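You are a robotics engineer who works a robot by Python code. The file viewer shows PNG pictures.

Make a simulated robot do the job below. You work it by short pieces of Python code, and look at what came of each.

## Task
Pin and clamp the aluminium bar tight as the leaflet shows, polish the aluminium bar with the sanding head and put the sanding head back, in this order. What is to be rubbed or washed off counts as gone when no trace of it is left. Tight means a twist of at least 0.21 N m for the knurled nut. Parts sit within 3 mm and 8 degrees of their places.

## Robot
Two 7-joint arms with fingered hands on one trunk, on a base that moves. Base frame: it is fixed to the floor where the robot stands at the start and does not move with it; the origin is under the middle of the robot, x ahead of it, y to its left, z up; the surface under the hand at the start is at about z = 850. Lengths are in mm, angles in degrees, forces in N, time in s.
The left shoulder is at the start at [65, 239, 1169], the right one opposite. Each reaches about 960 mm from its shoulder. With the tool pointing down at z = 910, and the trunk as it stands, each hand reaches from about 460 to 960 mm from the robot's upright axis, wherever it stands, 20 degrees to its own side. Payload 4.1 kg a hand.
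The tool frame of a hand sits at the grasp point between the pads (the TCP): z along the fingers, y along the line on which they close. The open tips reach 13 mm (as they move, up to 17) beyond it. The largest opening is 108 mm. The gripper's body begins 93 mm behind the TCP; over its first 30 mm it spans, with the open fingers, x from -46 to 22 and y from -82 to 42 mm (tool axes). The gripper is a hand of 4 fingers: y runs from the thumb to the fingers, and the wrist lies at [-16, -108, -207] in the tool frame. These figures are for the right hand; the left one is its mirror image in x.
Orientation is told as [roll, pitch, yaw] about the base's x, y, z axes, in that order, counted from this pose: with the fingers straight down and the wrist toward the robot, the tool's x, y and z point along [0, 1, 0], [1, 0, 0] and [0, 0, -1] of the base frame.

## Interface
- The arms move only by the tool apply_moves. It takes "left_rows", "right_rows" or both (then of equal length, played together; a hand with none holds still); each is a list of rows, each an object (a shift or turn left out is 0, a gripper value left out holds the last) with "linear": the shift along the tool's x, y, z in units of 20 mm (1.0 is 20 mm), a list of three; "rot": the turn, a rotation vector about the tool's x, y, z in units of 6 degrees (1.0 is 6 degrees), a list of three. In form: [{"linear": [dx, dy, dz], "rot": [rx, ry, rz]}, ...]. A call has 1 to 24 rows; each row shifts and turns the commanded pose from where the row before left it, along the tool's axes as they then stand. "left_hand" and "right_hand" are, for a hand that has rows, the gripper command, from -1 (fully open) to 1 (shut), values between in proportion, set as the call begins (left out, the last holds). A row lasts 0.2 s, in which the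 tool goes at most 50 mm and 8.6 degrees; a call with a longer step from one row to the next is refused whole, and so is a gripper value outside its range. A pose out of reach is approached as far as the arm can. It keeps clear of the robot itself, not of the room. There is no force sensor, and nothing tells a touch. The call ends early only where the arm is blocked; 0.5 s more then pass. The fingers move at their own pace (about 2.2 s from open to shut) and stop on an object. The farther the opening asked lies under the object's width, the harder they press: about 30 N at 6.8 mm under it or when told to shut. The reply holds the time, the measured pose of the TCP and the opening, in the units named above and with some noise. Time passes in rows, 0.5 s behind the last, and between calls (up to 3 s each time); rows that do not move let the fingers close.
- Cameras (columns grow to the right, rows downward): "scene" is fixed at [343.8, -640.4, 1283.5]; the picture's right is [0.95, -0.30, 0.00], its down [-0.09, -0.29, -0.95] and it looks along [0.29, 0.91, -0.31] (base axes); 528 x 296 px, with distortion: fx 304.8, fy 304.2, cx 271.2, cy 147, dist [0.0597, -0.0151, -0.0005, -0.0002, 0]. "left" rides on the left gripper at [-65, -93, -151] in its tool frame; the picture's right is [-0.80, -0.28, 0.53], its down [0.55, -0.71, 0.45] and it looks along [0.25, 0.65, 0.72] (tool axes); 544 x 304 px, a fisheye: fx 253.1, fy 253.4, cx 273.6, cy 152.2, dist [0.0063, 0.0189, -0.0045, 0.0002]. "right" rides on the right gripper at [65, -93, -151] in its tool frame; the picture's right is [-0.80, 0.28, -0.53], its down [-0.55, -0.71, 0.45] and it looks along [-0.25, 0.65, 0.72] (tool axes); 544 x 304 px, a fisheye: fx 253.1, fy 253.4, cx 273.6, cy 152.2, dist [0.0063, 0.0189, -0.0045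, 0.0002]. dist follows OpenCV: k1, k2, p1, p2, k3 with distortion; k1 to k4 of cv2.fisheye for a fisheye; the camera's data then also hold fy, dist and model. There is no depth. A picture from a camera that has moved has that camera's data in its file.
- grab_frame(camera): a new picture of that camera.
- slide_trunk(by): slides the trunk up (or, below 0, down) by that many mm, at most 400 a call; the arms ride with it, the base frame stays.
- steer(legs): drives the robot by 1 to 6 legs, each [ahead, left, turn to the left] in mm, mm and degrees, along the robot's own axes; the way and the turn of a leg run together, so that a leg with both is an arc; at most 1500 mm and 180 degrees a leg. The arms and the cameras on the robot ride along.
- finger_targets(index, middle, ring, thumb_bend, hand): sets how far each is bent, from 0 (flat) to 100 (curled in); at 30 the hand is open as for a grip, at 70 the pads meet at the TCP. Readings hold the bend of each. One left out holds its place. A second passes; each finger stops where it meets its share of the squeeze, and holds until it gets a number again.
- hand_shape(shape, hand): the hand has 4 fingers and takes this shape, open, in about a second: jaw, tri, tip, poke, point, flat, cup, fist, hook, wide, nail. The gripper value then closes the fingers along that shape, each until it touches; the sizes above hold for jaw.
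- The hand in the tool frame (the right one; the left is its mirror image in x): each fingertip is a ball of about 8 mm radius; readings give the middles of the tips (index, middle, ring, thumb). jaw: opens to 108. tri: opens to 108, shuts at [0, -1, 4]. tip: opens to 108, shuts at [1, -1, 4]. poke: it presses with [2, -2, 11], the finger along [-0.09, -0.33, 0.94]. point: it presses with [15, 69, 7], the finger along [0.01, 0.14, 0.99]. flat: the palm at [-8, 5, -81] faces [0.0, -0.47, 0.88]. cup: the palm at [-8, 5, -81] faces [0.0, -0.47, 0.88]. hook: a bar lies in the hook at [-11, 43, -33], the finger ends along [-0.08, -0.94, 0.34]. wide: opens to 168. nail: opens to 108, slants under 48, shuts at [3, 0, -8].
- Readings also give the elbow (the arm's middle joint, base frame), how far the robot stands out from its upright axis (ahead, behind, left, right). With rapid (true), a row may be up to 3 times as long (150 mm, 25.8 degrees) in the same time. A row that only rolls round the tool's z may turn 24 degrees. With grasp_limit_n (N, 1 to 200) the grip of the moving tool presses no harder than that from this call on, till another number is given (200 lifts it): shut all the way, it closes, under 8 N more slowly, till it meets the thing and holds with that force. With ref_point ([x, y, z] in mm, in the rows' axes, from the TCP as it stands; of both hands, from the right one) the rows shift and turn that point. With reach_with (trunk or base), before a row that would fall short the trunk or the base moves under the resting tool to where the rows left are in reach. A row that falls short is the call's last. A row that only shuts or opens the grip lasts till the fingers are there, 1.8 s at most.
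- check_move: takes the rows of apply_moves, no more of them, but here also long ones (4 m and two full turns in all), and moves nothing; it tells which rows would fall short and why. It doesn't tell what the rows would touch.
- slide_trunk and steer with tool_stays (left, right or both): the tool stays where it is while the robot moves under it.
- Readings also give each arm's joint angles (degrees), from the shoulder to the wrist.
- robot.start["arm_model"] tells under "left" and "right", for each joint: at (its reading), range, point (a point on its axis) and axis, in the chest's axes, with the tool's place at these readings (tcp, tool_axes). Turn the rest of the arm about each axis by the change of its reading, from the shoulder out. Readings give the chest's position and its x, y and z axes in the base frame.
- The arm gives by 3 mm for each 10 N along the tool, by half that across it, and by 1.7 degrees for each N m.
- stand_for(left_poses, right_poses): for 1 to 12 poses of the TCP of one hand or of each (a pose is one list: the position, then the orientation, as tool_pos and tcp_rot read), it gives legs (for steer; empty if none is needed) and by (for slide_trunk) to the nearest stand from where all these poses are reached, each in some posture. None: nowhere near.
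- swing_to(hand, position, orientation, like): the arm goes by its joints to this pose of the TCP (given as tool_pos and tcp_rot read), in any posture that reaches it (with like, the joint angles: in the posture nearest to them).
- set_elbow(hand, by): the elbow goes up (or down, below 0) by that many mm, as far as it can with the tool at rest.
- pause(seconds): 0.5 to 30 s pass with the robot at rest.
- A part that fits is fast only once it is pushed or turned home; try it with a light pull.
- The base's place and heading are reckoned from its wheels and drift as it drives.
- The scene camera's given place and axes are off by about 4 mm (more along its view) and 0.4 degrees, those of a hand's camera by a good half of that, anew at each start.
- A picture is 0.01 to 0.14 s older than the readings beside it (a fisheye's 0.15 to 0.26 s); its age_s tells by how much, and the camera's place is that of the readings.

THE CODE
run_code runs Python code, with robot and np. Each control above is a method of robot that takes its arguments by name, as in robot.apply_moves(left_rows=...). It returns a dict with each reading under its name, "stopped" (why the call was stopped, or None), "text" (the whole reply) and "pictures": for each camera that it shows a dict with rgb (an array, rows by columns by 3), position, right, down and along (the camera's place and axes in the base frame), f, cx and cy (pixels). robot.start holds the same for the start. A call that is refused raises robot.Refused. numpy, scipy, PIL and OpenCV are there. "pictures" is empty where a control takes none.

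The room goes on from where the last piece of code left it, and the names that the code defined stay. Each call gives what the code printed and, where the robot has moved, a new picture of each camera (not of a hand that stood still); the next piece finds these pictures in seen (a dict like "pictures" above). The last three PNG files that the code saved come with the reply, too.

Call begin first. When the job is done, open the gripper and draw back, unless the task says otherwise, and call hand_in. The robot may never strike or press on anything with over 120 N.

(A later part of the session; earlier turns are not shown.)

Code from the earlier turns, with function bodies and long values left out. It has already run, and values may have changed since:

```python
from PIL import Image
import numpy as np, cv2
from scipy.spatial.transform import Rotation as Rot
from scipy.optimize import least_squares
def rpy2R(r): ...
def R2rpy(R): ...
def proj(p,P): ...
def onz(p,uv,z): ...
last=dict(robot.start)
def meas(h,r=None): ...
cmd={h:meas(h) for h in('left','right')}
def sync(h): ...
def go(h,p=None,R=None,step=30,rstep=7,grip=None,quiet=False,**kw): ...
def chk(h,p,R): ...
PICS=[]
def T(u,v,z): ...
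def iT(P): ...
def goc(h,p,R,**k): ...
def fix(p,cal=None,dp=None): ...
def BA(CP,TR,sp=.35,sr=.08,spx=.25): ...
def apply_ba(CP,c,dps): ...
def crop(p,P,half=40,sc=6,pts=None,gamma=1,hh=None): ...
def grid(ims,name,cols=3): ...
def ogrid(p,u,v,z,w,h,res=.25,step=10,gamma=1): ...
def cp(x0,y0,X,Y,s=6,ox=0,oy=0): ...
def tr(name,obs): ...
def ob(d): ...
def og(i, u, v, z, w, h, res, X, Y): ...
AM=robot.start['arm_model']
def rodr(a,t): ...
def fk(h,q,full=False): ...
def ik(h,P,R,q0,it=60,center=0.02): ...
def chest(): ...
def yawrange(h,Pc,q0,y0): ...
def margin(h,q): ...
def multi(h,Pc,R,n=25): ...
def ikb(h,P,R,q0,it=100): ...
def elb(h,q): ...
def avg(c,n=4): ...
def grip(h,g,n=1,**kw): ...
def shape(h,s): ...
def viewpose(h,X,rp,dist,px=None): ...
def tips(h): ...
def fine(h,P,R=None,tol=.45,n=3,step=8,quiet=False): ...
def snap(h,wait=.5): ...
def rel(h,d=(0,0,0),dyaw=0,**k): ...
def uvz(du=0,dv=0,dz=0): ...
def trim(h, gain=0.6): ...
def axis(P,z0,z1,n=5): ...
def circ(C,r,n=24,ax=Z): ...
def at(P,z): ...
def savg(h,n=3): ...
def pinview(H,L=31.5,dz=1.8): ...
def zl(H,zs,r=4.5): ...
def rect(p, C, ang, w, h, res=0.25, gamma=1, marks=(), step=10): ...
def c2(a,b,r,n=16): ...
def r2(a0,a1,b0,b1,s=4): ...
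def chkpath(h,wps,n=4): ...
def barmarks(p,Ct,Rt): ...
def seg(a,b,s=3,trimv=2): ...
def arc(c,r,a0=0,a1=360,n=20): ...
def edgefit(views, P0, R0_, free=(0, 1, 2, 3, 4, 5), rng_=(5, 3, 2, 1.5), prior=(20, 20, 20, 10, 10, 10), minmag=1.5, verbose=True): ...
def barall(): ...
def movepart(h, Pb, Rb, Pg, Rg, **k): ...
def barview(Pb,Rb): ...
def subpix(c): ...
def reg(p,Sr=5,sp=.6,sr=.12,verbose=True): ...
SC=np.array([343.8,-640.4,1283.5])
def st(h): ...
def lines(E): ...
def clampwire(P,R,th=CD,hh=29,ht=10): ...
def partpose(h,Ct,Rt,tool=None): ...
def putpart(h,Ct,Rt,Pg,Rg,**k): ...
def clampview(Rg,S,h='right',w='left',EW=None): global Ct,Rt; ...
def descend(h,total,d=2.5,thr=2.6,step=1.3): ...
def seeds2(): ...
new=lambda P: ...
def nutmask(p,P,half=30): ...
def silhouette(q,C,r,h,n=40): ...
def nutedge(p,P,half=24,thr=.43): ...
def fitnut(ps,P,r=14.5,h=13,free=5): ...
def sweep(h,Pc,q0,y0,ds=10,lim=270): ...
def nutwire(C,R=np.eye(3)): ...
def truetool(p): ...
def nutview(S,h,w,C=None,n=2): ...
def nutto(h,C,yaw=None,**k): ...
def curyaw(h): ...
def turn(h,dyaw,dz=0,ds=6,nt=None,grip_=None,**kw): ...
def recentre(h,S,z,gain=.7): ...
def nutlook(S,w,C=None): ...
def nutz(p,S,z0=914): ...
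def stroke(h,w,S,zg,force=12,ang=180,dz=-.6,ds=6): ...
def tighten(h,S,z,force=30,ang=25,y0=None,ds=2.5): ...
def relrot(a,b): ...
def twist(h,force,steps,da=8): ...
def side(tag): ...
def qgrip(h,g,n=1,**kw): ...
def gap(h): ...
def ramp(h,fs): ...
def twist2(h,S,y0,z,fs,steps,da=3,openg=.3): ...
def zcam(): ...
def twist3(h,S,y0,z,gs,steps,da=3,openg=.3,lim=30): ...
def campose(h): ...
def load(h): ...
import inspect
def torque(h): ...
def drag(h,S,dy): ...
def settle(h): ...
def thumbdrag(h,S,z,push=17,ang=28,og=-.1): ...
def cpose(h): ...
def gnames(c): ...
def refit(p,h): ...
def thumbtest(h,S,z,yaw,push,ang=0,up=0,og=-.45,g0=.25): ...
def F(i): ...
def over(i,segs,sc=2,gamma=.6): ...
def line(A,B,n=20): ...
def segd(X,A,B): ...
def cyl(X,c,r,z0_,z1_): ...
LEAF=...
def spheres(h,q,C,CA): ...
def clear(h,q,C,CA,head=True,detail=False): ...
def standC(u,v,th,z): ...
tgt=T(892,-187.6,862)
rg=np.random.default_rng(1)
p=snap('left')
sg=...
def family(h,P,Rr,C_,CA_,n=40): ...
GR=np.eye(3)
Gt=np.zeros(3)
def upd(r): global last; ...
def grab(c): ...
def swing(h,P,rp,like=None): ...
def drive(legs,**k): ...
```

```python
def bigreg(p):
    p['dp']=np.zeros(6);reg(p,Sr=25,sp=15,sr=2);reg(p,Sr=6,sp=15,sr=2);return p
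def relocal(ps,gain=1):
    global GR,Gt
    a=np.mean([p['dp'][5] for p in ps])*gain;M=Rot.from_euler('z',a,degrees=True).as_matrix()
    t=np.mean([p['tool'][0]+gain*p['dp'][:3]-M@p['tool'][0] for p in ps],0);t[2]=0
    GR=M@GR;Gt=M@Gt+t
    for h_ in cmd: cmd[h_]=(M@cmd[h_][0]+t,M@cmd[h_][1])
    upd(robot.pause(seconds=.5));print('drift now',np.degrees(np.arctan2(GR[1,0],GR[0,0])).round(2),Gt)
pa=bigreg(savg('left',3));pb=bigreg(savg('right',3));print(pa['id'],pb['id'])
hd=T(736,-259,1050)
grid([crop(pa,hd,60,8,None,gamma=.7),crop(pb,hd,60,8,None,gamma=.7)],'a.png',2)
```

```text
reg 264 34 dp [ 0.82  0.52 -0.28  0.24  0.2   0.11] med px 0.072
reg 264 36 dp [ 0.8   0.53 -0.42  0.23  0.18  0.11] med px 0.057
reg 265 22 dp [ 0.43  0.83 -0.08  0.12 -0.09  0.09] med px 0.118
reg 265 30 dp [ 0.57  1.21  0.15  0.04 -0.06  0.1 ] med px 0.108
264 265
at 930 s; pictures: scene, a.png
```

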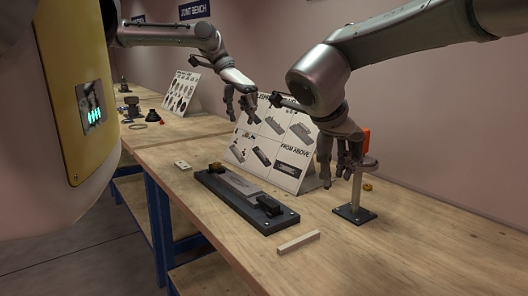

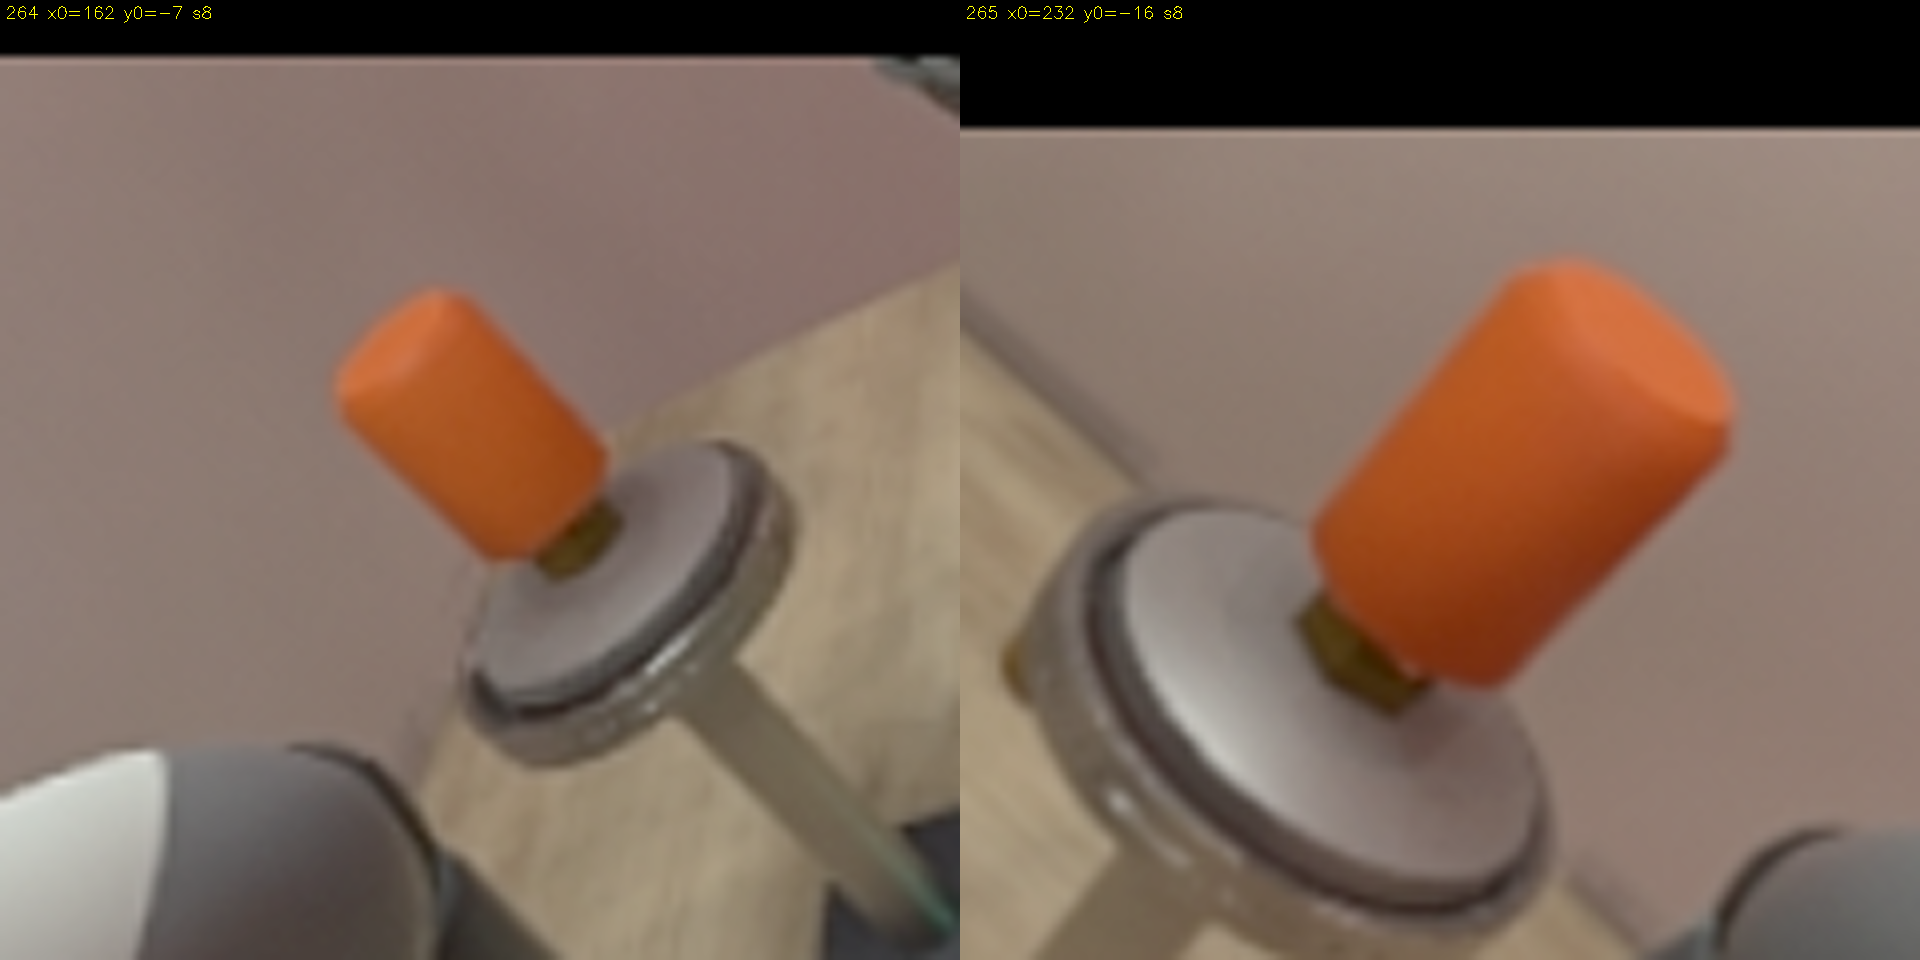

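```python
def orange(p):
    im=p['rgb'].astype(float);return np.clip(((im[...,0]-im[...,2])/np.maximum(im[...,0],30)-.42)/.25,0,1)*np.clip(((im[...,0]-im[...,1])/np.maximum(im[...,0],30)-.25)/.15,0,1)
def hullpts(p,box=None):
    m=orange(p);M=cv2.resize(m,None,fx=4,fy=4,interpolation=cv2.INTER_CUBIC)>.5
    n,lab,stt,_=cv2.connectedComponentsWithStats(M.astype(np.uint8));k=1+stt[1:,4].argmax()
    c=max(cv2.findContours((lab==k).astype(np.uint8),cv2.RETR_EXTERNAL,cv2.CHAIN_APPROX_NONE)[0],key=len)[:,0]
    return (c[::6]+.5)/4-.5
def handlemodel(x):
    u,v,r,za,zb=x[:5];c=lambda z:T(u,v,z)
    return np.r_[circ(c(za),r-3,48),circ(c(za+3),r,48),circ(c(zb-3),r,48),circ(c(zb),r-3,48)]
def silres(q,X,pts):
    H=cv2.convexHull(proj(q,X).astype(np.float32));return np.array([cv2.pointPolygonTest(H,(float(a),float(b)),True) for a,b in pts])
obs_=[(fix(p_),hullpts(p_)) for p_ in (pa,pb)]
o_=least_squares(lambda x:np.concatenate([silres(q_,handlemodel(x),pt_) for q_,pt_ in obs_]),[736,-259,22,1045,1105],diff_step=1e-4,loss='soft_l1',f_scale=.3)
print(o_.x,np.sqrt(np.mean(o_.fun**2)));HX=o_.x
cc=lambda z,r:circ(T(HX[0],HX[1],z),r,48)
W=np.r_[handlemodel(HX)[::2],cc(1028,41),cc(1018,50)]
grid([crop(pa,hd,60,8,W,gamma=.7),crop(pb,hd,60,8,W,gamma=.7)],'a.png',2)
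```

```text
[ 732.97 -266.61   19.64 1024.97 1089.54] 1.143455648549242
at 930 s; pictures: a.png
```

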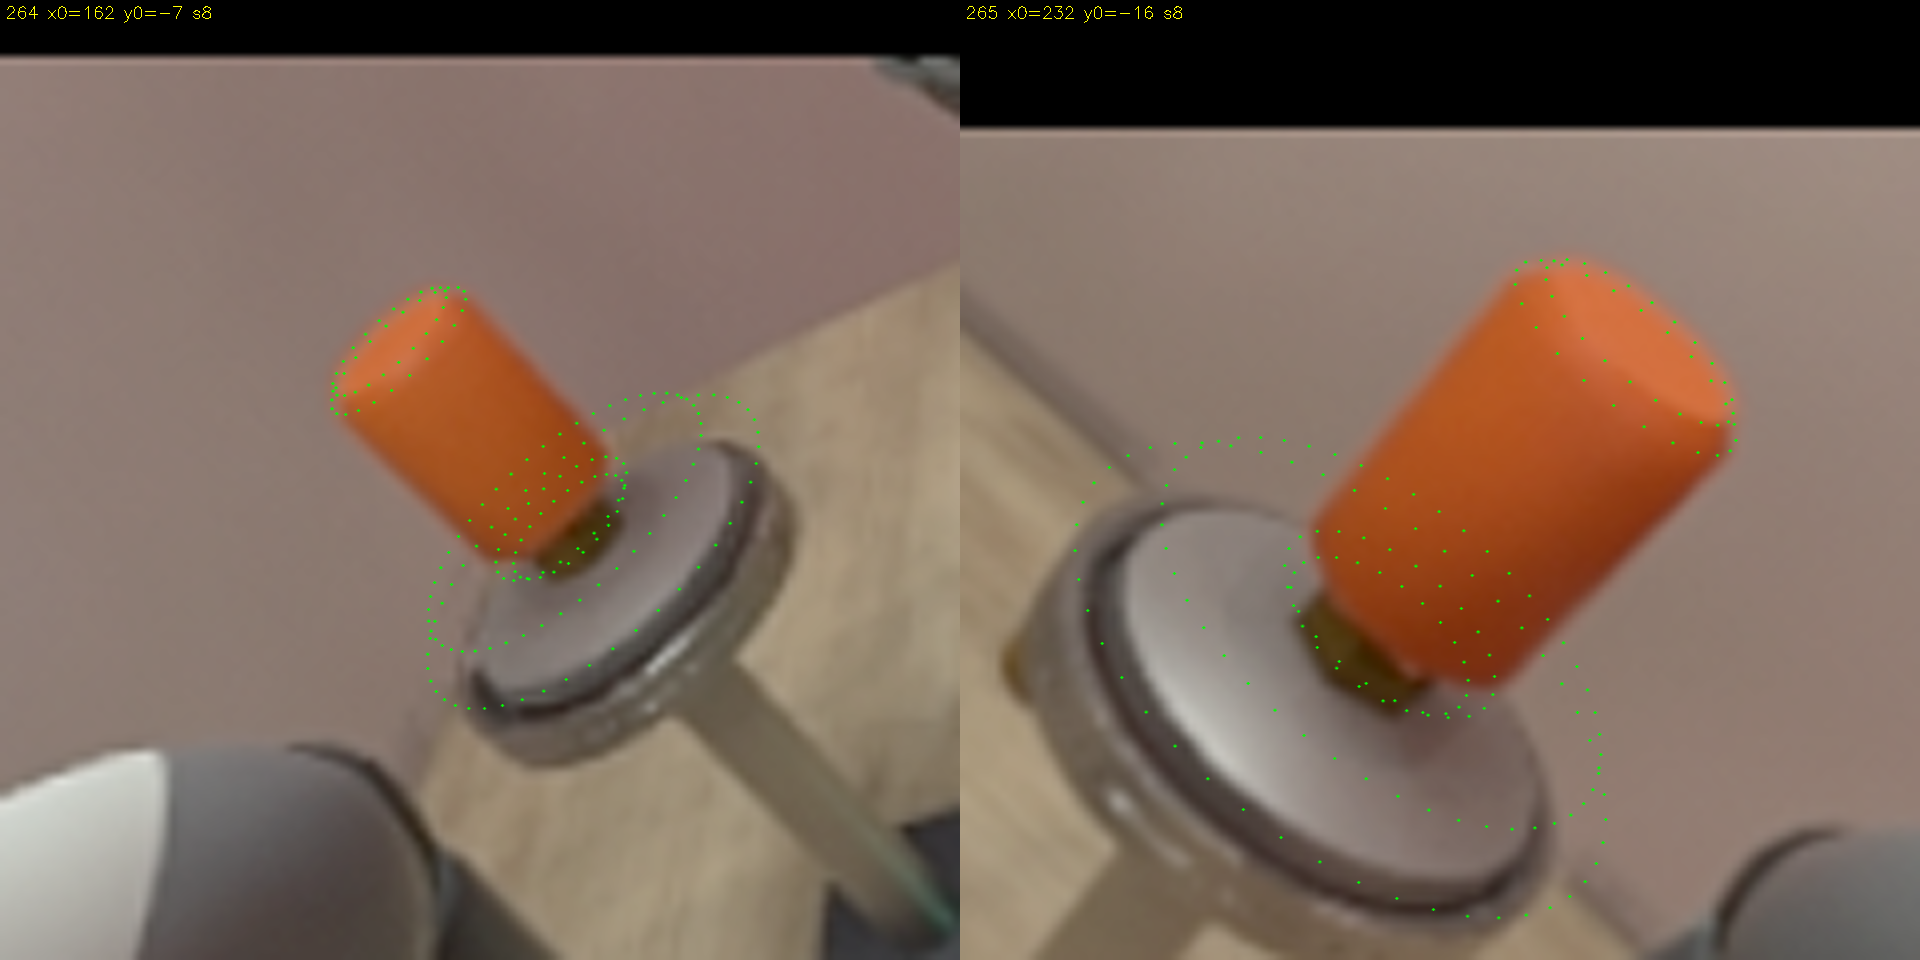

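```python
def orange(p):
    im=p['rgb'].astype(float);R_=np.maximum(im[...,0],30);return np.clip(((im[...,0]-im[...,2])/R_-.3)/.4,0,1)*np.clip(((im[...,0]-im[...,1])/R_-.28)/.1,0,1)*np.clip((im[...,0]-35)/15,0,1)
obs_=[(fix(p_),hullpts(p_)) for p_ in (pa,pb)]
o_=least_squares(lambda x:np.concatenate([silres(q_,handlemodel(x),pt_) for q_,pt_ in obs_]),[733,-266,20,1033,1090],diff_step=1e-4,loss='soft_l1',f_scale=.3)
print(o_.x,np.sqrt(np.mean(o_.fun**2)));HX=o_.x
A_=lambda L:[((x+.5)/8-.5+162,(y+.5)/8-.5-7) for x,y in L]
B_=lambda L:[((x-960+.5)/8-.5+232,(y+.5)/8-.5-16) for x,y in L]
def circfit(obs,x0):
    def r(x):
        out=[]
        for q,L in obs:
            for uv in L: X=iT(onz(q,uv,x[2]));out.append(np.hypot(X[0]-x[0],X[1]-x[1])-x[3])
        return out
    o=least_squares(r,x0);print(o.x,np.round(o.fun,1));return o.x
qa,qb=fix(pa),fix(pb)
DT=circfit([(qa,A_([(715,447),(730,480),(700,555),(630,635),(560,680),(505,693),(478,660)])),(qb,B_([(1125,600),(1150,540),(1200,512),(1260,515),(1170,700),(1250,790),(1350,858),(1440,880),(1510,845),(1540,780),(1520,710)]))],[733,-266,1015,40])
DL=circfit([(qa,A_([(760,490),(725,575),(650,655),(570,703),(510,715),(475,685)])),(qb,B_([(1092,600),(1130,700),(1220,810),(1330,885),(1430,912),(1520,870)]))],[733,-266,1010,40])
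TB=circfit([(qa,A_([(795,525),(760,610),(620,740),(540,768),(470,710)])),(qb,B_([(1025,660),(1060,780)]))],[733,-266,995,47])
cx_=lambda x:circ(T(*x[:3]),x[3],48)
W=np.r_[handlemodel(HX)[::2],cx_(DT),cx_(DL),cx_(TB)]
grid([crop(pa,hd,60,8,W,gamma=.7),crop(pb,hd,60,8,W,gamma=.7)],'a.png',2)
```

```text
[ 733.01 -266.61   19.89 1030.13 1089.67] 0.8753310230986945
[ 735.28 -267.14 1011.75   39.49] [ 1.   0.5 -0.2  1.   1.   0.8 -2.3  0.2 -0.9 -0.2 -0.1 -1.  -0.6  0.4 -0.1 -2.2  0.6  2.1]
[ 735.41 -266.4  1006.33   42.25] [ 2.7  1.9  1.1 -0.1 -0.2 -0.1 -0.3 -2.4 -2.  -0.8 -0.1  0.3]
[ 737.04 -267.28  996.04   50.68] [-1.1 -0.3  0.1 -0.4  0.2 -0.6  1.9]
at 930 s; pictures: a.png
```

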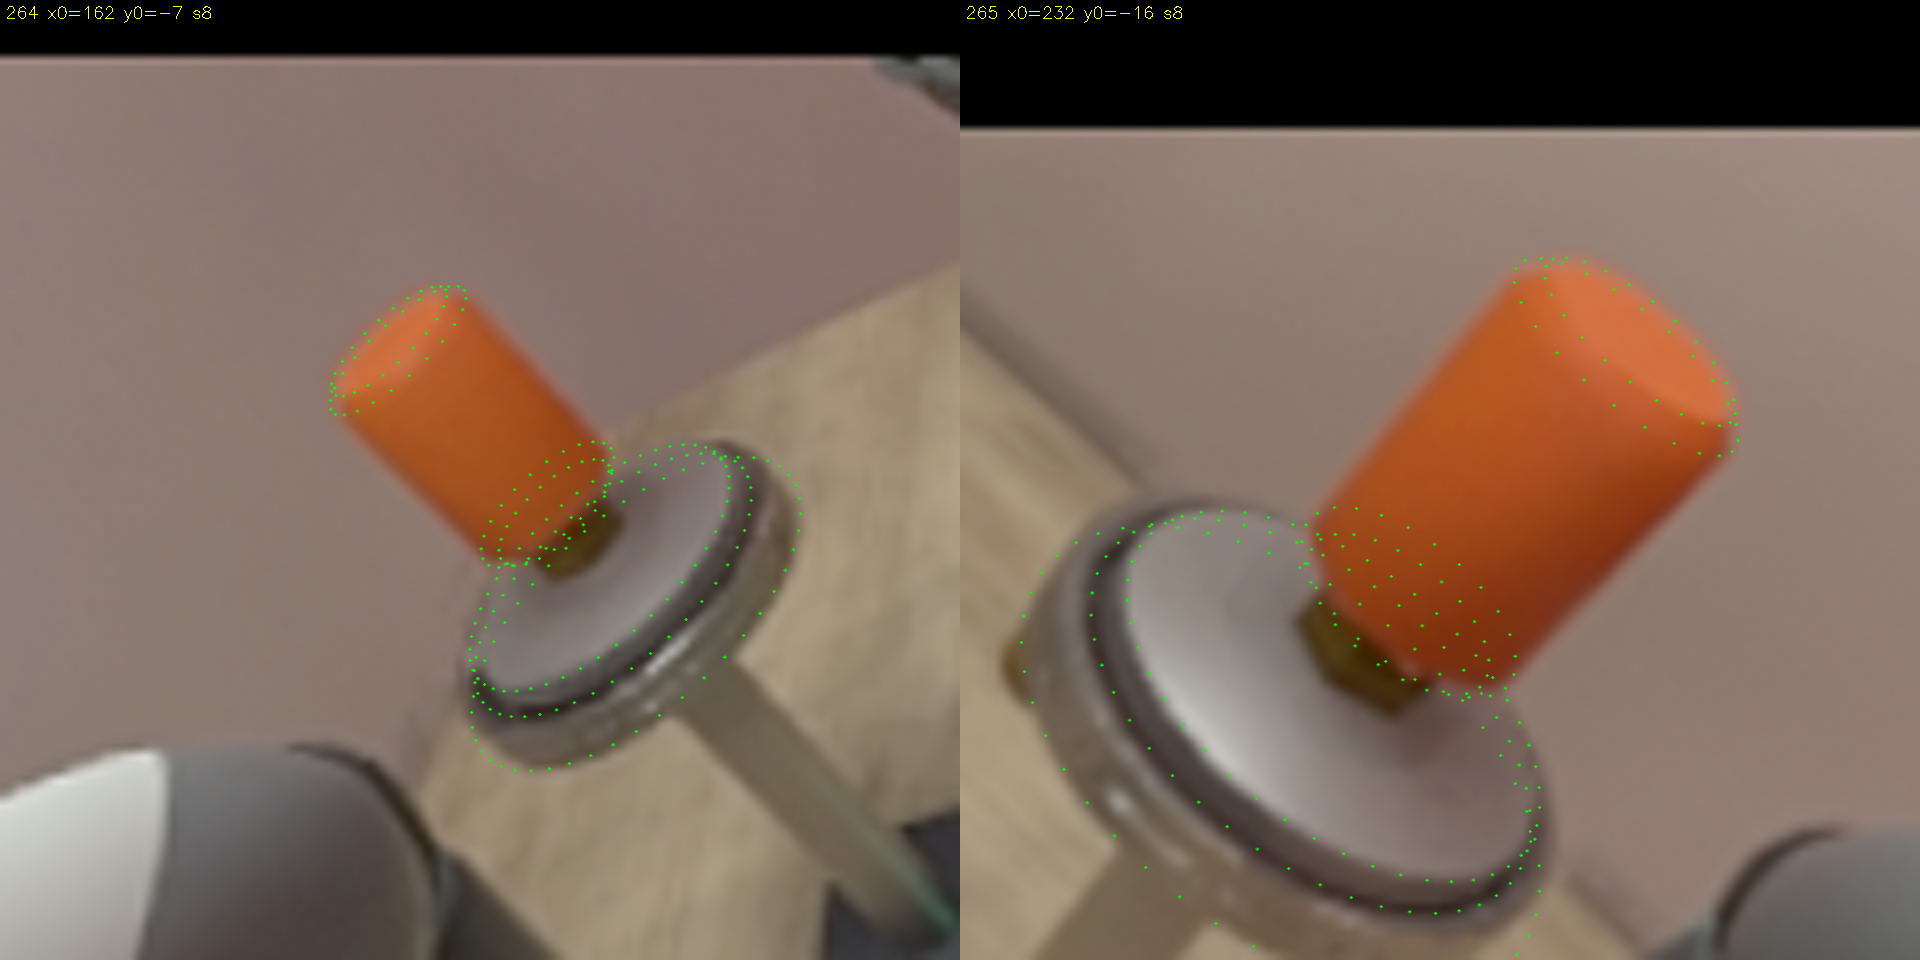

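```python
STAND=np.array([734.,-266.6]);HEADVIEWS=[pa,pb]
def clear(h,q,C,CA,head=True,detail=False):
    X,r=spheres(h,q,C,CA)
    d={'post':cyl(X,STAND,14,850,1000)-r,'tray':cyl(X,STAND,52,992,1016)-r,'leaf':np.linalg.norm(X[:,None]-LEAF,axis=2).min(1)-r,'wall':1005-X[:,0]-r,'bench':np.where(X[:,0]>330,X[:,2]-850-r,999)}
    if head: d['head']=cyl(X,STAND,25,1016,1092)-r
    if detail: return {k:(round(v.min()),int(v.argmin())) for k,v in d.items()},round(np.min(np.linalg.norm(X-iT(SC),axis=1)-r))
    return min(v.min() for v in d.values())
def cl(h,head=True): print(h,iT(meas(h)[0]),last[h+'_joint angles'],'elbow',iT(last[h+'_elbow']).round(),clear(h,last[h+'_joint angles'],*chest(),head,True),'chest z',last['chest position'][2])
drive([[0,0,63.5]]);cl('right');cl('left')
```

```text
None [144.3, -296.0, 62.4] chest [  41.85 -324.87 1335.4 ] hands [ -43.82  310.01 1078.4 ] [ 291.06  129.1  1029.7 ]
right [ 291.06  129.1  1029.7 ] [89.2, 19.7, -85.5, 101.3, -130.3, 67.4, -99.5] elbow [ 537. -158. 1351.] ({'post': (333, 4), 'tray': (301, 4), 'leaf': (291, 4), 'wall': (394, 4), 'bench': (375, 9), 'head': (251, 4)}, 257) chest z 1335.4
left [ -43.82  310.01 1078.4 ] [-41.8, 80.1, 36.7, 124.2, 105.5, -57.5, -34.7] elbow [-403.   89. 1318.] ({'post': (815, 0), 'tray': (774, 0), 'leaf': (695, 16), 'wall': (987, 16), 'bench': (999, 0), 'head': (773, 0)}, 564) chest z 1335.4
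at 934 s; pictures: scene, right, left
```

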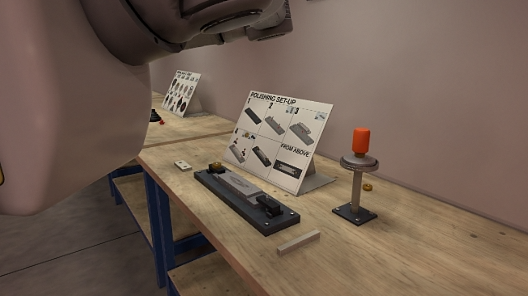

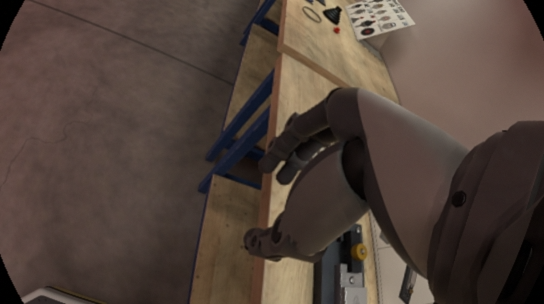

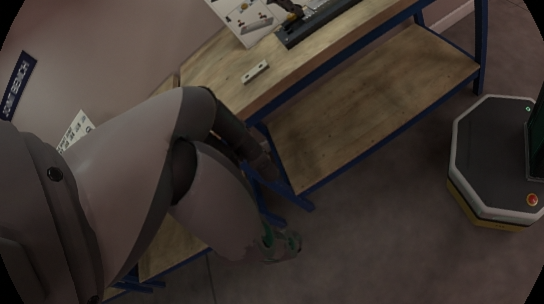

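```python
def simpath(h,q,wps,C_=None,CA_=None,n=6,head=True,P0=None):
    if C_ is None: C_,CA_=chest()
    Pc,Rc=fk(h,q);P=C_+CA_@Pc;Rr=CA_@Rc;q=np.array(q,float)
    for W,rp in wps:
        R1=rpy2R(rp);rv=Rot.from_matrix(R1@Rr.T).as_rotvec();worst=999;em=0;mg=999
        for i in range(1,n+1):
            Pi=P+(W-P)*i/n;Ri=Rot.from_rotvec(rv*i/n).as_matrix()@Rr
            q,e=ik(h,CA_.T@(Pi-C_),CA_.T@Ri,q,25);worst=min(worst,clear(h,q,C_,CA_,head));em=max(em,e);mg=min(mg,margin(h,q))
        print(iT(W).round(),rp,q.round(),'err',round(em,1),'margin',round(mg),'clear',round(worst),'elbow',iT(C_+CA_@fk(h,q,True)[3][3]).round(),'cam',clear(h,q,C_,CA_,head,True)[1]);P,Rr=W,R1
    return q
C_,CA_=chest();C_=C_.copy();C_[2]=1260
qT,_=ik('right',CA_.T@(tgt-C_),CA_.T@rpy2R([0,0,118]),[45,56,-37,55,101,-66,-62]);print(qT,_,clear('right',qT,C_,CA_,detail=True))
qs=simpath('right',qT,[(T(892,-188,900),[0,0,118]),(T(880,-400,920),[0,0,105]),(T(700,-470,960),[0,0,80]),(T(590,-380,1020),[0,0,70]),(T(540,-150,1030),[0,0,80]),(T(300,120,1030),[0,0,100])],C_,CA_)
```

```text
[ 46.72  52.03 -33.39  50.66  96.87 -68.69 -64.24] 3.763586367448509e-13 ({'post': (63, 15), 'tray': (24, 15), 'leaf': (134, 16), 'wall': (24, 11), 'bench': (50, 16), 'head': (42, 8)}, 243)
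[ 892. -188.  900.] [0, 0, 118] [ 46.  54. -30.  56.  95. -72. -60.] err 0.0 margin 43 clear 24 elbow [ 630. -464. 1143.] cam 242
[ 880. -400.  920.] [0, 0, 105] [ 16.  73. -11.  76. 103. -67. -54.] err 0.0 margin 45 clear 30 elbow [ 576. -646. 1161.] cam 233
[ 700. -470.  960.] [0, 0, 80] [-34.  64.  30. 126.  76. -61.  -6.] err 0.0 margin 18 clear 74 elbow [ 398. -790. 1135.] cam 167
[ 590. -380. 1020.] [0, 0, 70] [-35.  68.  25. 144.  54. -69.  36.] err 97.1 margin 0 clear 81 elbow [ 411. -792. 1158.] cam 168
[ 540. -150. 1030.] [0, 0, 80] [ 35.  68. -42. 144.  42. -82.  63.] err 116.2 margin 0 clear 5 elbow [ 613. -568. 1158.] cam 239
[ 300.  120. 1030.] [0, 0, 100] [ 82.  26. -82. 122.  43. -76.  82.] err 40.0 margin 0 clear 71 elbow [ 570. -199. 1239.] cam 249
at 934 s; pictures: none, as the robot has not moved
```

```python
for cz in (1260,1335):
    C_[2]=cz;print(cz)
    qT,_=ik('right',CA_.T@(T(880,-400,920)-C_),CA_.T@rpy2R([0,0,110]),[16,73,-11,76,103,-67,-54])
    qs=simpath('right',qT,[(T(800,-450,960),[0,0,100]),(T(760,-440,1150),[0,0,100]),(T(690,-250,1160),[0,0,100]),(T(560,-20,1120),[0,0,100]),(T(330,150,1080),[0,0,100])],C_,CA_)
    qs=simpath('right',qT,[(T(720,-470,960),[0,0,110]),(T(600,-400,960),[0,0,125]),(T(580,-200,970),[0,0,120]),(T(520,0,1000),[0,0,110]),(T(330,150,1060),[0,0,100])],C_,CA_)
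```

```text
1260
[ 800. -450.  960.] [0, 0, 100] [-13.  76.  14. 100. 100. -64. -40.] err 0.0 margin 44 clear 68 elbow [ 504. -735. 1177.] cam 207
[ 760. -440. 1150.] [0, 0, 100] [-19.  84.  40. 108. 109. -79. -25.] err 0.0 margin 36 clear 96 elbow [ 503. -748. 1244.] cam 200
[ 690. -250. 1160.] [0, 0, 100] [ 25.  97. -11. 125. 101. -59.   4.] err 0.0 margin 19 clear 103 elbow [ 565. -677. 1321.] cam 235
[ 560.  -20. 1120.] [0, 0, 100] [ 63.  61. -49. 128.  67. -73.  42.] err 0.0 margin 13 clear 114 elbow [ 651. -447. 1235.] cam 246
[ 330.  150. 1080.] [0, 0, 100] [ 87.  28. -78. 117.  52. -73.  75.] err 0.0 margin 15 clear 107 elbow [ 573. -200. 1277.] cam 249
[ 720. -470.  960.] [0, 0, 110] [-26.  72.  27. 112. 102. -69. -45.] err 0.0 margin 32 clear 72 elbow [ 454. -770. 1165.] cam 188
[ 600. -400.  960.] [0, 0, 125] [-27.  68.  24. 133.  98. -71. -40.] err 0.0 margin 11 clear 70 elbow [ 439. -773. 1145.] cam 186
[ 580. -200.  970.] [0, 0, 120] [ 14.  68. -19. 135.  75. -65.  -4.] err 0.0 margin 7 clear 49 elbow [ 565. -638. 1121.] cam 232
[ 520.   -0. 1000.] [0, 0, 110] [ 47.  48. -48. 126.  53. -73.  29.] err 0.0 margin 9 clear 67 elbow [ 618. -427. 1111.] cam 243
[ 330.  150. 1060.] [0, 0, 100] [ 81.  25. -75. 116.  48. -77.  72.] err 0.0 margin 18 clear 47 elbow [ 570. -201. 1233.] cam 249
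1335
[ 800. -450.  960.] [0, 0, 100] [-10.  71.   6.  95.  96. -60. -44.] err 0.0 margin 47 clear 68 elbow [ 501. -724. 1213.] cam 206
[ 760. -440. 1150.] [0, 0, 100] [-19.  79.  33. 110. 103. -74. -28.] err 0.0 margin 34 clear 96 elbow [ 493. -752. 1282.] cam 199
[ 690. -250. 1160.] [0, 0, 100] [ 14.  87.  -7. 127.  89. -60.   5.] err 0.0 margin 17 clear 103 elbow [ 569. -678. 1323.] cam 236
[ 560.  -20. 1120.] [0, 0, 100] [ 52.  56. -48. 128.  56. -73.  39.] err 0.0 margin 12 clear 114 elbow [ 637. -452. 1239.] cam 249
[ 330.  150. 1080.] [0, 0, 100] [ 75.  24. -78. 114.  41. -75.  72.] err 0.0 margin 16 clear 108 elbow [ 565. -206. 1265.] cam 255
[ 720. -470.  960.] [0, 0, 110] [-24.  70.  16. 107.  99. -62. -51.] err 0.0 margin 37 clear 72 elbow [ 454. -763. 1219.] cam 185
[ 600. -400.  960.] [0, 0, 125] [-26.  65.  12. 128.  91. -65. -46.] err 0.0 margin 16 clear 70 elbow [ 431. -767. 1194.] cam 174
[ 580. -200.  970.] [0, 0, 120] [  8.  59. -21. 130.  66. -65. -11.] err 0.0 margin 12 clear 49 elbow [ 532. -633. 1136.] cam 232
[ 520.   -0. 1000.] [0, 0, 110] [ 37.  41. -46. 121.  45. -72.  22.] err 0.0 margin 14 clear 67 elbow [ 578. -435. 1116.] cam 244
[ 330.  150. 1060.] [0, 0, 100] [ 67.  20. -73. 112.  36. -80.  65.] err 0.0 margin 23 clear 79 elbow [ 549. -214. 1209.] cam 253
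at 934 s; pictures: none, as the robot has not moved
```

```python
goc('right',T(320,150,1100),[0,0,100],step=20);cl('right')
swing('right',T(330,150,1100),[0,0,100],like=[75,24,-78,114,41,-75,72]);cl('right')
print(chkpath('right',[(T(570,-20,1130),[0,0,100]),(T(700,-250,1160),[0,0,100]),(T(770,-440,1150),[0,0,100]),(T(800,-450,960),[0,0,100])],5))
```

```text
right t 935.4 at [ 255.3  244.1 1101.3] rpy [ -0.1   0.1 100. ] err [ 0.28 -0.58  1.3 ] [-0.08 -0.12  0.  ] w 47.7
right [ 320.08  149.36 1101.3 ] [94.0, 25.9, -82.2, 97.8, -118.2, 60.4, -116.1] elbow [ 557. -180. 1397.] ({'post': (361, 4), 'tray': (332, 4), 'leaf': (314, 4), 'wall': (374, 4), 'bench': (291, 16), 'head': (274, 4)}, 258) chest z 1335.4
right [ 329.67  150.55 1099.  ] [-0.1, 0.4, 99.9] [75.7, 23.9, -74.8, 115.5, 43.5, -78.0, 70.7] elbow [ 564.79 -205.   1268.5 ] [143.3, -293.6, 1332.0]
right [ 329.67  150.55 1099.  ] [75.7, 23.9, -74.8, 115.5, 43.5, -78.0, 70.7] elbow [ 565. -205. 1268.] ({'post': (241, 4), 'tray': (209, 4), 'leaf': (237, 4), 'wall': (364, 4), 'bench': (288, 16), 'head': (160, 4)}, 255) chest z 1332.0
every row is in reach
right fingertips at the last pose, as now bent (base frame): [[888.0, -139.0, 956.0], [906.0, -137.0, 956.0], [930.0, -172.0, 1020.0], [911.0, -200.0, 957.0]]
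at 940 s; pictures: scene, right
```

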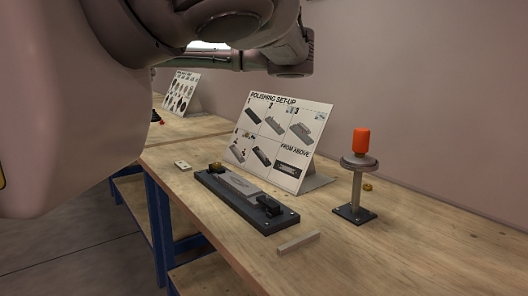

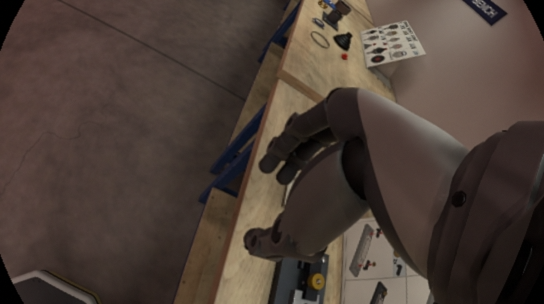

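```python
def walk(h,W,rp,seg=80,minc=40,step=22,head=True,minelb=1080,**kw):
    P,Ra=cmd[h];R1=rpy2R(rp) if np.ndim(rp)==1 else rp;rv=Rot.from_matrix(R1@Ra.T).as_rotvec();W=np.array(W,float)
    t=chk(h,W,R1)
    if not t.startswith('every row'): print('SKIP',t);return False
    n=max(1,int(np.ceil(np.linalg.norm(W-P)/seg)),int(np.ceil(np.degrees(np.linalg.norm(rv))/25)))
    for i in range(1,n+1):
        r=go(h,P+(W-P)*i/n,Rot.from_rotvec(rv*i/n).as_matrix()@Ra,step=step,quiet=True,**kw)
        c=clear(h,last[h+'_joint angles'],*chest(),head);e=np.linalg.norm(meas(h)[0]-cmd[h][0])
        if r['stopped'] or c<minc or e>5 or last[h+'_elbow'][2]<minelb: print('HALT',c,e);cl(h,head);return False
    cl(h,head);return True
ok=walk('right',T(570,-20,1130),[0,0,100]) and walk('right',T(700,-250,1160),[0,0,100])
```

```text
right [ 568.75  -19.58 1131.8 ] [66.4, 65.4, -66.1, 128.1, 59.7, -59.5, 45.8] elbow [ 649. -463. 1332.] ({'post': (286, 6), 'tray': (259, 6), 'leaf': (201, 16), 'wall': (277, 4), 'bench': (321, 16), 'head': (197, 6)}, 251) chest z 1333.1
right [ 699.89 -250.63 1160.4 ] [57.4, 103.5, -61.6, 127.5, 97.9, -39.9, 1.9] elbow [ 560. -667. 1440.] ({'post': (202, 16), 'tray': (184, 16), 'leaf': (176, 16), 'wall': (247, 12), 'bench': (350, 16), 'head': (109, 16)}, 248) chest z 1330.9
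at 950 s; pictures: scene, right
```

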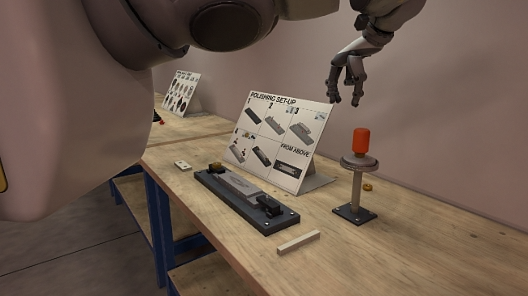

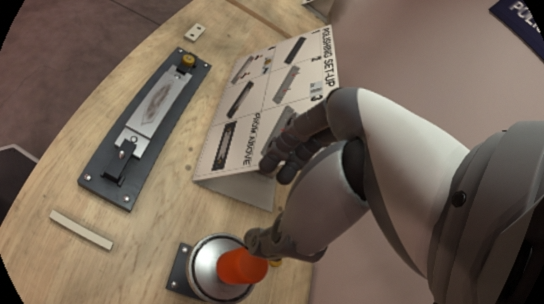

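```python
p1=bigreg(savg('right',3));relocal([p1])
ok=walk('right',T(775,-350,1150),[0,0,100])
p2=bigreg(savg('right',3))
ok=ok and walk('right',T(800,-440,1120),[0,0,100])
p3=bigreg(savg('right',3));HEADVIEWS+=[p1,p2,p3]
W=np.r_[handlemodel(HX)[::3]]
grid([crop(p_,T(734,-266,1050),52,6,W,gamma=.7) for p_ in (p1,p2,p3)],'a.png',3)
```

```text
reg 266 32 dp [-5.33 14.9  -0.6   0.04  0.16  1.44] med px 0.108
reg 266 53 dp [-6.57 15.47  0.66 -0.07 -0.09  1.43] med px 0.078
drift now 1.43 [-6.64 -3.02  0.  ]
right [ 774.55 -349.83 1152.  ] [52.6, 111.6, -63.6, 112.1, 125.3, -40.7, -33.1] elbow [ 535. -685. 1464.] ({'post': (201, 16), 'tray': (177, 16), 'leaf': (232, 16), 'wall': (172, 12), 'bench': (340, 16), 'head': (111, 16)}, 250) chest z 1330.9
reg 267 44 dp [ 0.55  0.87 -0.68  0.18  0.13  0.05] med px 0.125
reg 267 47 dp [ 0.33  0.98 -0.23  0.14  0.07  0.04] med px 0.114
right [ 799.23 -439.5  1119.6 ] [49.3, 114.4, -69.9, 101.2, 142.3, -42.9, -57.6] elbow [ 522. -693. 1471.] ({'post': (217, 16), 'tray': (182, 16), 'leaf': (307, 16), 'wall': (146, 12), 'bench': (309, 16), 'head': (146, 16)}, 246) chest z 1331.9
reg 268 18 dp [ 0.36  3.23  0.58 -0.32 -0.1   0.26] med px 0.074
reg 268 20 dp [-0.89  3.1   3.14 -0.49 -0.41  0.13] med px 0.096
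at 957 s; pictures: scene, right, a.png
```

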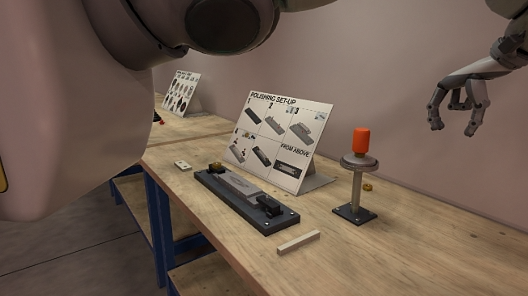

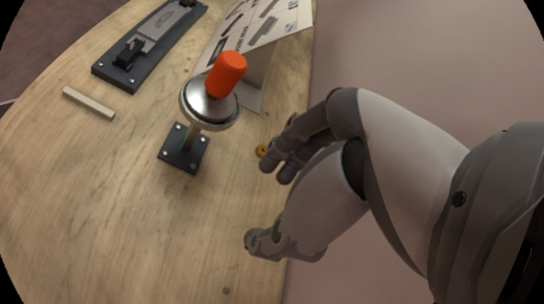

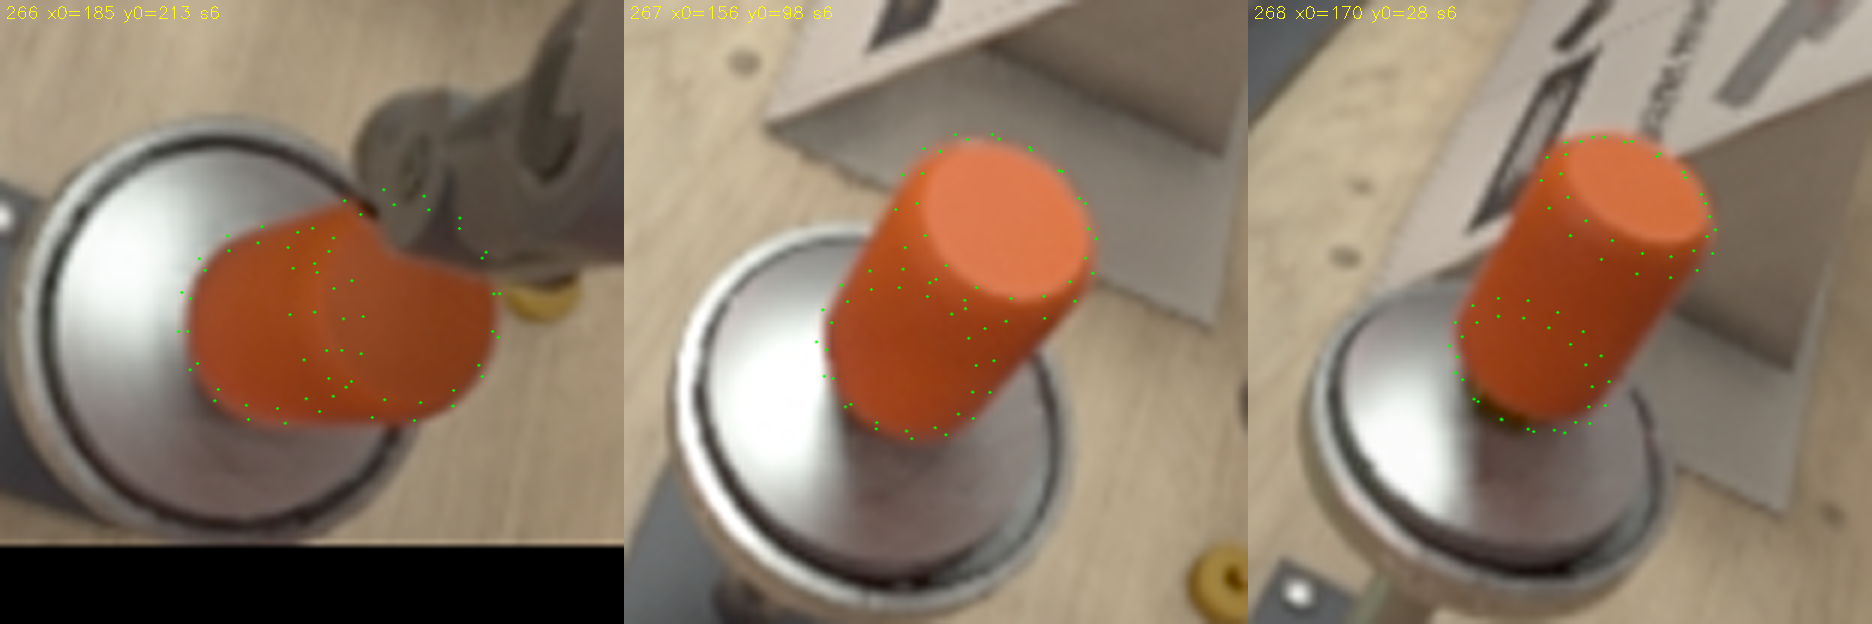

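```python
def trunk(by,**k):
    z_=meas('right')[0][2];r=upd(robot.slide_trunk(by=float(by),**k));upd(robot.pause(seconds=.5));sync('left');sync('right');return r
trunk(-75);cl('right')
ok=walk('right',T(850,-420,940),[0,0,110],minc=30) and walk('right',T(888,-310,915),[0,0,118],seg=50,minc=18)
p4=savg('right',3);reg(p4,Sr=8,sp=1.5,sr=.2)
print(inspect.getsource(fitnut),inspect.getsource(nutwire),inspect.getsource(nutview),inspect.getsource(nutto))
```

```text
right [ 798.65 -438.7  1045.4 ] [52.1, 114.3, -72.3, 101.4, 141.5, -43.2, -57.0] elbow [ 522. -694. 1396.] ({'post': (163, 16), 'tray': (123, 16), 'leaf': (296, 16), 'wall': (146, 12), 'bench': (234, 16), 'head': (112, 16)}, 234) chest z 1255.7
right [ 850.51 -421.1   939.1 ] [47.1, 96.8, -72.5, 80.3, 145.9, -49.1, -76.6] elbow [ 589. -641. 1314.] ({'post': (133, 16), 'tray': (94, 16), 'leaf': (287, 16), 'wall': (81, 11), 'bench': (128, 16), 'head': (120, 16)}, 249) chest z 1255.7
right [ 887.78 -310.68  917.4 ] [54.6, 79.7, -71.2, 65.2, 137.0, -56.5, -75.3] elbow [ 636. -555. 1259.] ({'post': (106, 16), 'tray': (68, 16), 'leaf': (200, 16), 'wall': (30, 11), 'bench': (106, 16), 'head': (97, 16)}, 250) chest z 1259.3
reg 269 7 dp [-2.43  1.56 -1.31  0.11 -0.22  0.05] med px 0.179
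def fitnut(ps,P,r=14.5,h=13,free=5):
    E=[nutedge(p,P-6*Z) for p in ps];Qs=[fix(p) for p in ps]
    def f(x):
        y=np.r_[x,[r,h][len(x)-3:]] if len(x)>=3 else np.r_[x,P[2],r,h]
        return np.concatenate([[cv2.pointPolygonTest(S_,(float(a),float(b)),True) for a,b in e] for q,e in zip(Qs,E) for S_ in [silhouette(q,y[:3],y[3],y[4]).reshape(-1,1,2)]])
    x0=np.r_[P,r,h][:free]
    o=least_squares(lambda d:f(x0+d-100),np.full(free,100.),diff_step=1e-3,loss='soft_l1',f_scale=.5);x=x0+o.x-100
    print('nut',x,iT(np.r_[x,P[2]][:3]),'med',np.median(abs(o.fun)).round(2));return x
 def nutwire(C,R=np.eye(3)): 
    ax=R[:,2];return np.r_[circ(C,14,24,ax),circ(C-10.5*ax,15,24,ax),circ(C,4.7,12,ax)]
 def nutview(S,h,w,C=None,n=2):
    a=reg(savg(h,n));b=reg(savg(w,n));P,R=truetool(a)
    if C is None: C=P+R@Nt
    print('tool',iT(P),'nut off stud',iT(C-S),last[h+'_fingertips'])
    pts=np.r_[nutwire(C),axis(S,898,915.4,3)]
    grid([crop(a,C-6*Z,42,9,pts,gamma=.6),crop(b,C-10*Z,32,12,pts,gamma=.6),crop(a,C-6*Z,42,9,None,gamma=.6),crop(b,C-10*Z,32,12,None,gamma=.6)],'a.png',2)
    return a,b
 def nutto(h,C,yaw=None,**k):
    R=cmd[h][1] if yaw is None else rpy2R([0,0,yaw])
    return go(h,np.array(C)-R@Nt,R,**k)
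at 964 s; pictures: scene, right, left
```

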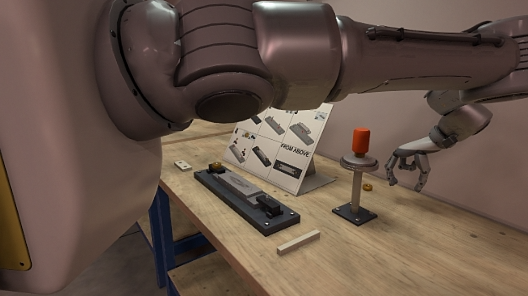

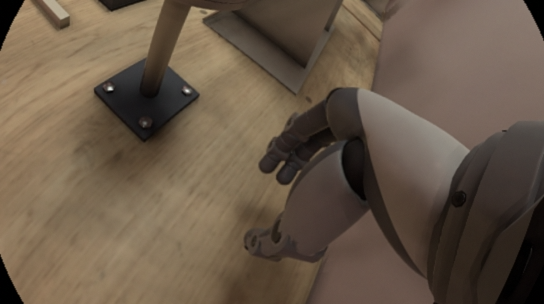

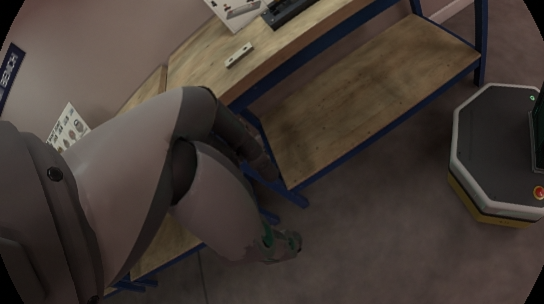

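```python
s=avg('scene',3) if 'avg' in globals() else grab('scene')
X_,r_=spheres('right',last['right_joint angles'],*chest());Xw=np.array([T(*x) for x in X_]);qs_=fix(s)
sg=[]
for x,r in zip(Xw[6:],r_[6:]):
    d=x-qs_['position'];sg.append((circ(x,r,30,d/np.linalg.norm(d)),(0,255,0)))
im=over(s,sg,5)[100:1150,1300:2640];Image.fromarray(im).save('a.png')
nR=fitnut([p2,s],T(892,-187.6,861.3),r=15,h=12,free=2)
nR=fitnut([p2],T(892,-187.6,861.3),r=15,h=12,free=2)
nR=fitnut([s],T(892,-187.6,861.3),r=15,h=12,free=2)
W=nutwire(T(892,-187.6,861.3))
grid([crop(p_,T(892,-187.6,858),20,12,W,gamma=.7) for p_ in (p1,p2,p3,s)],'b.png',4)
```

```text
nut [907.4 110.2] [ 894.83 -186.54  861.3 ] med 0.93
nut [907.56 108.91] [ 894.57 -187.82  861.3 ] med 0.52
nut [908.16 124.83] [ 900.24 -172.92  861.3 ] med 0.24
at 964 s; pictures: a.png, b.png
```

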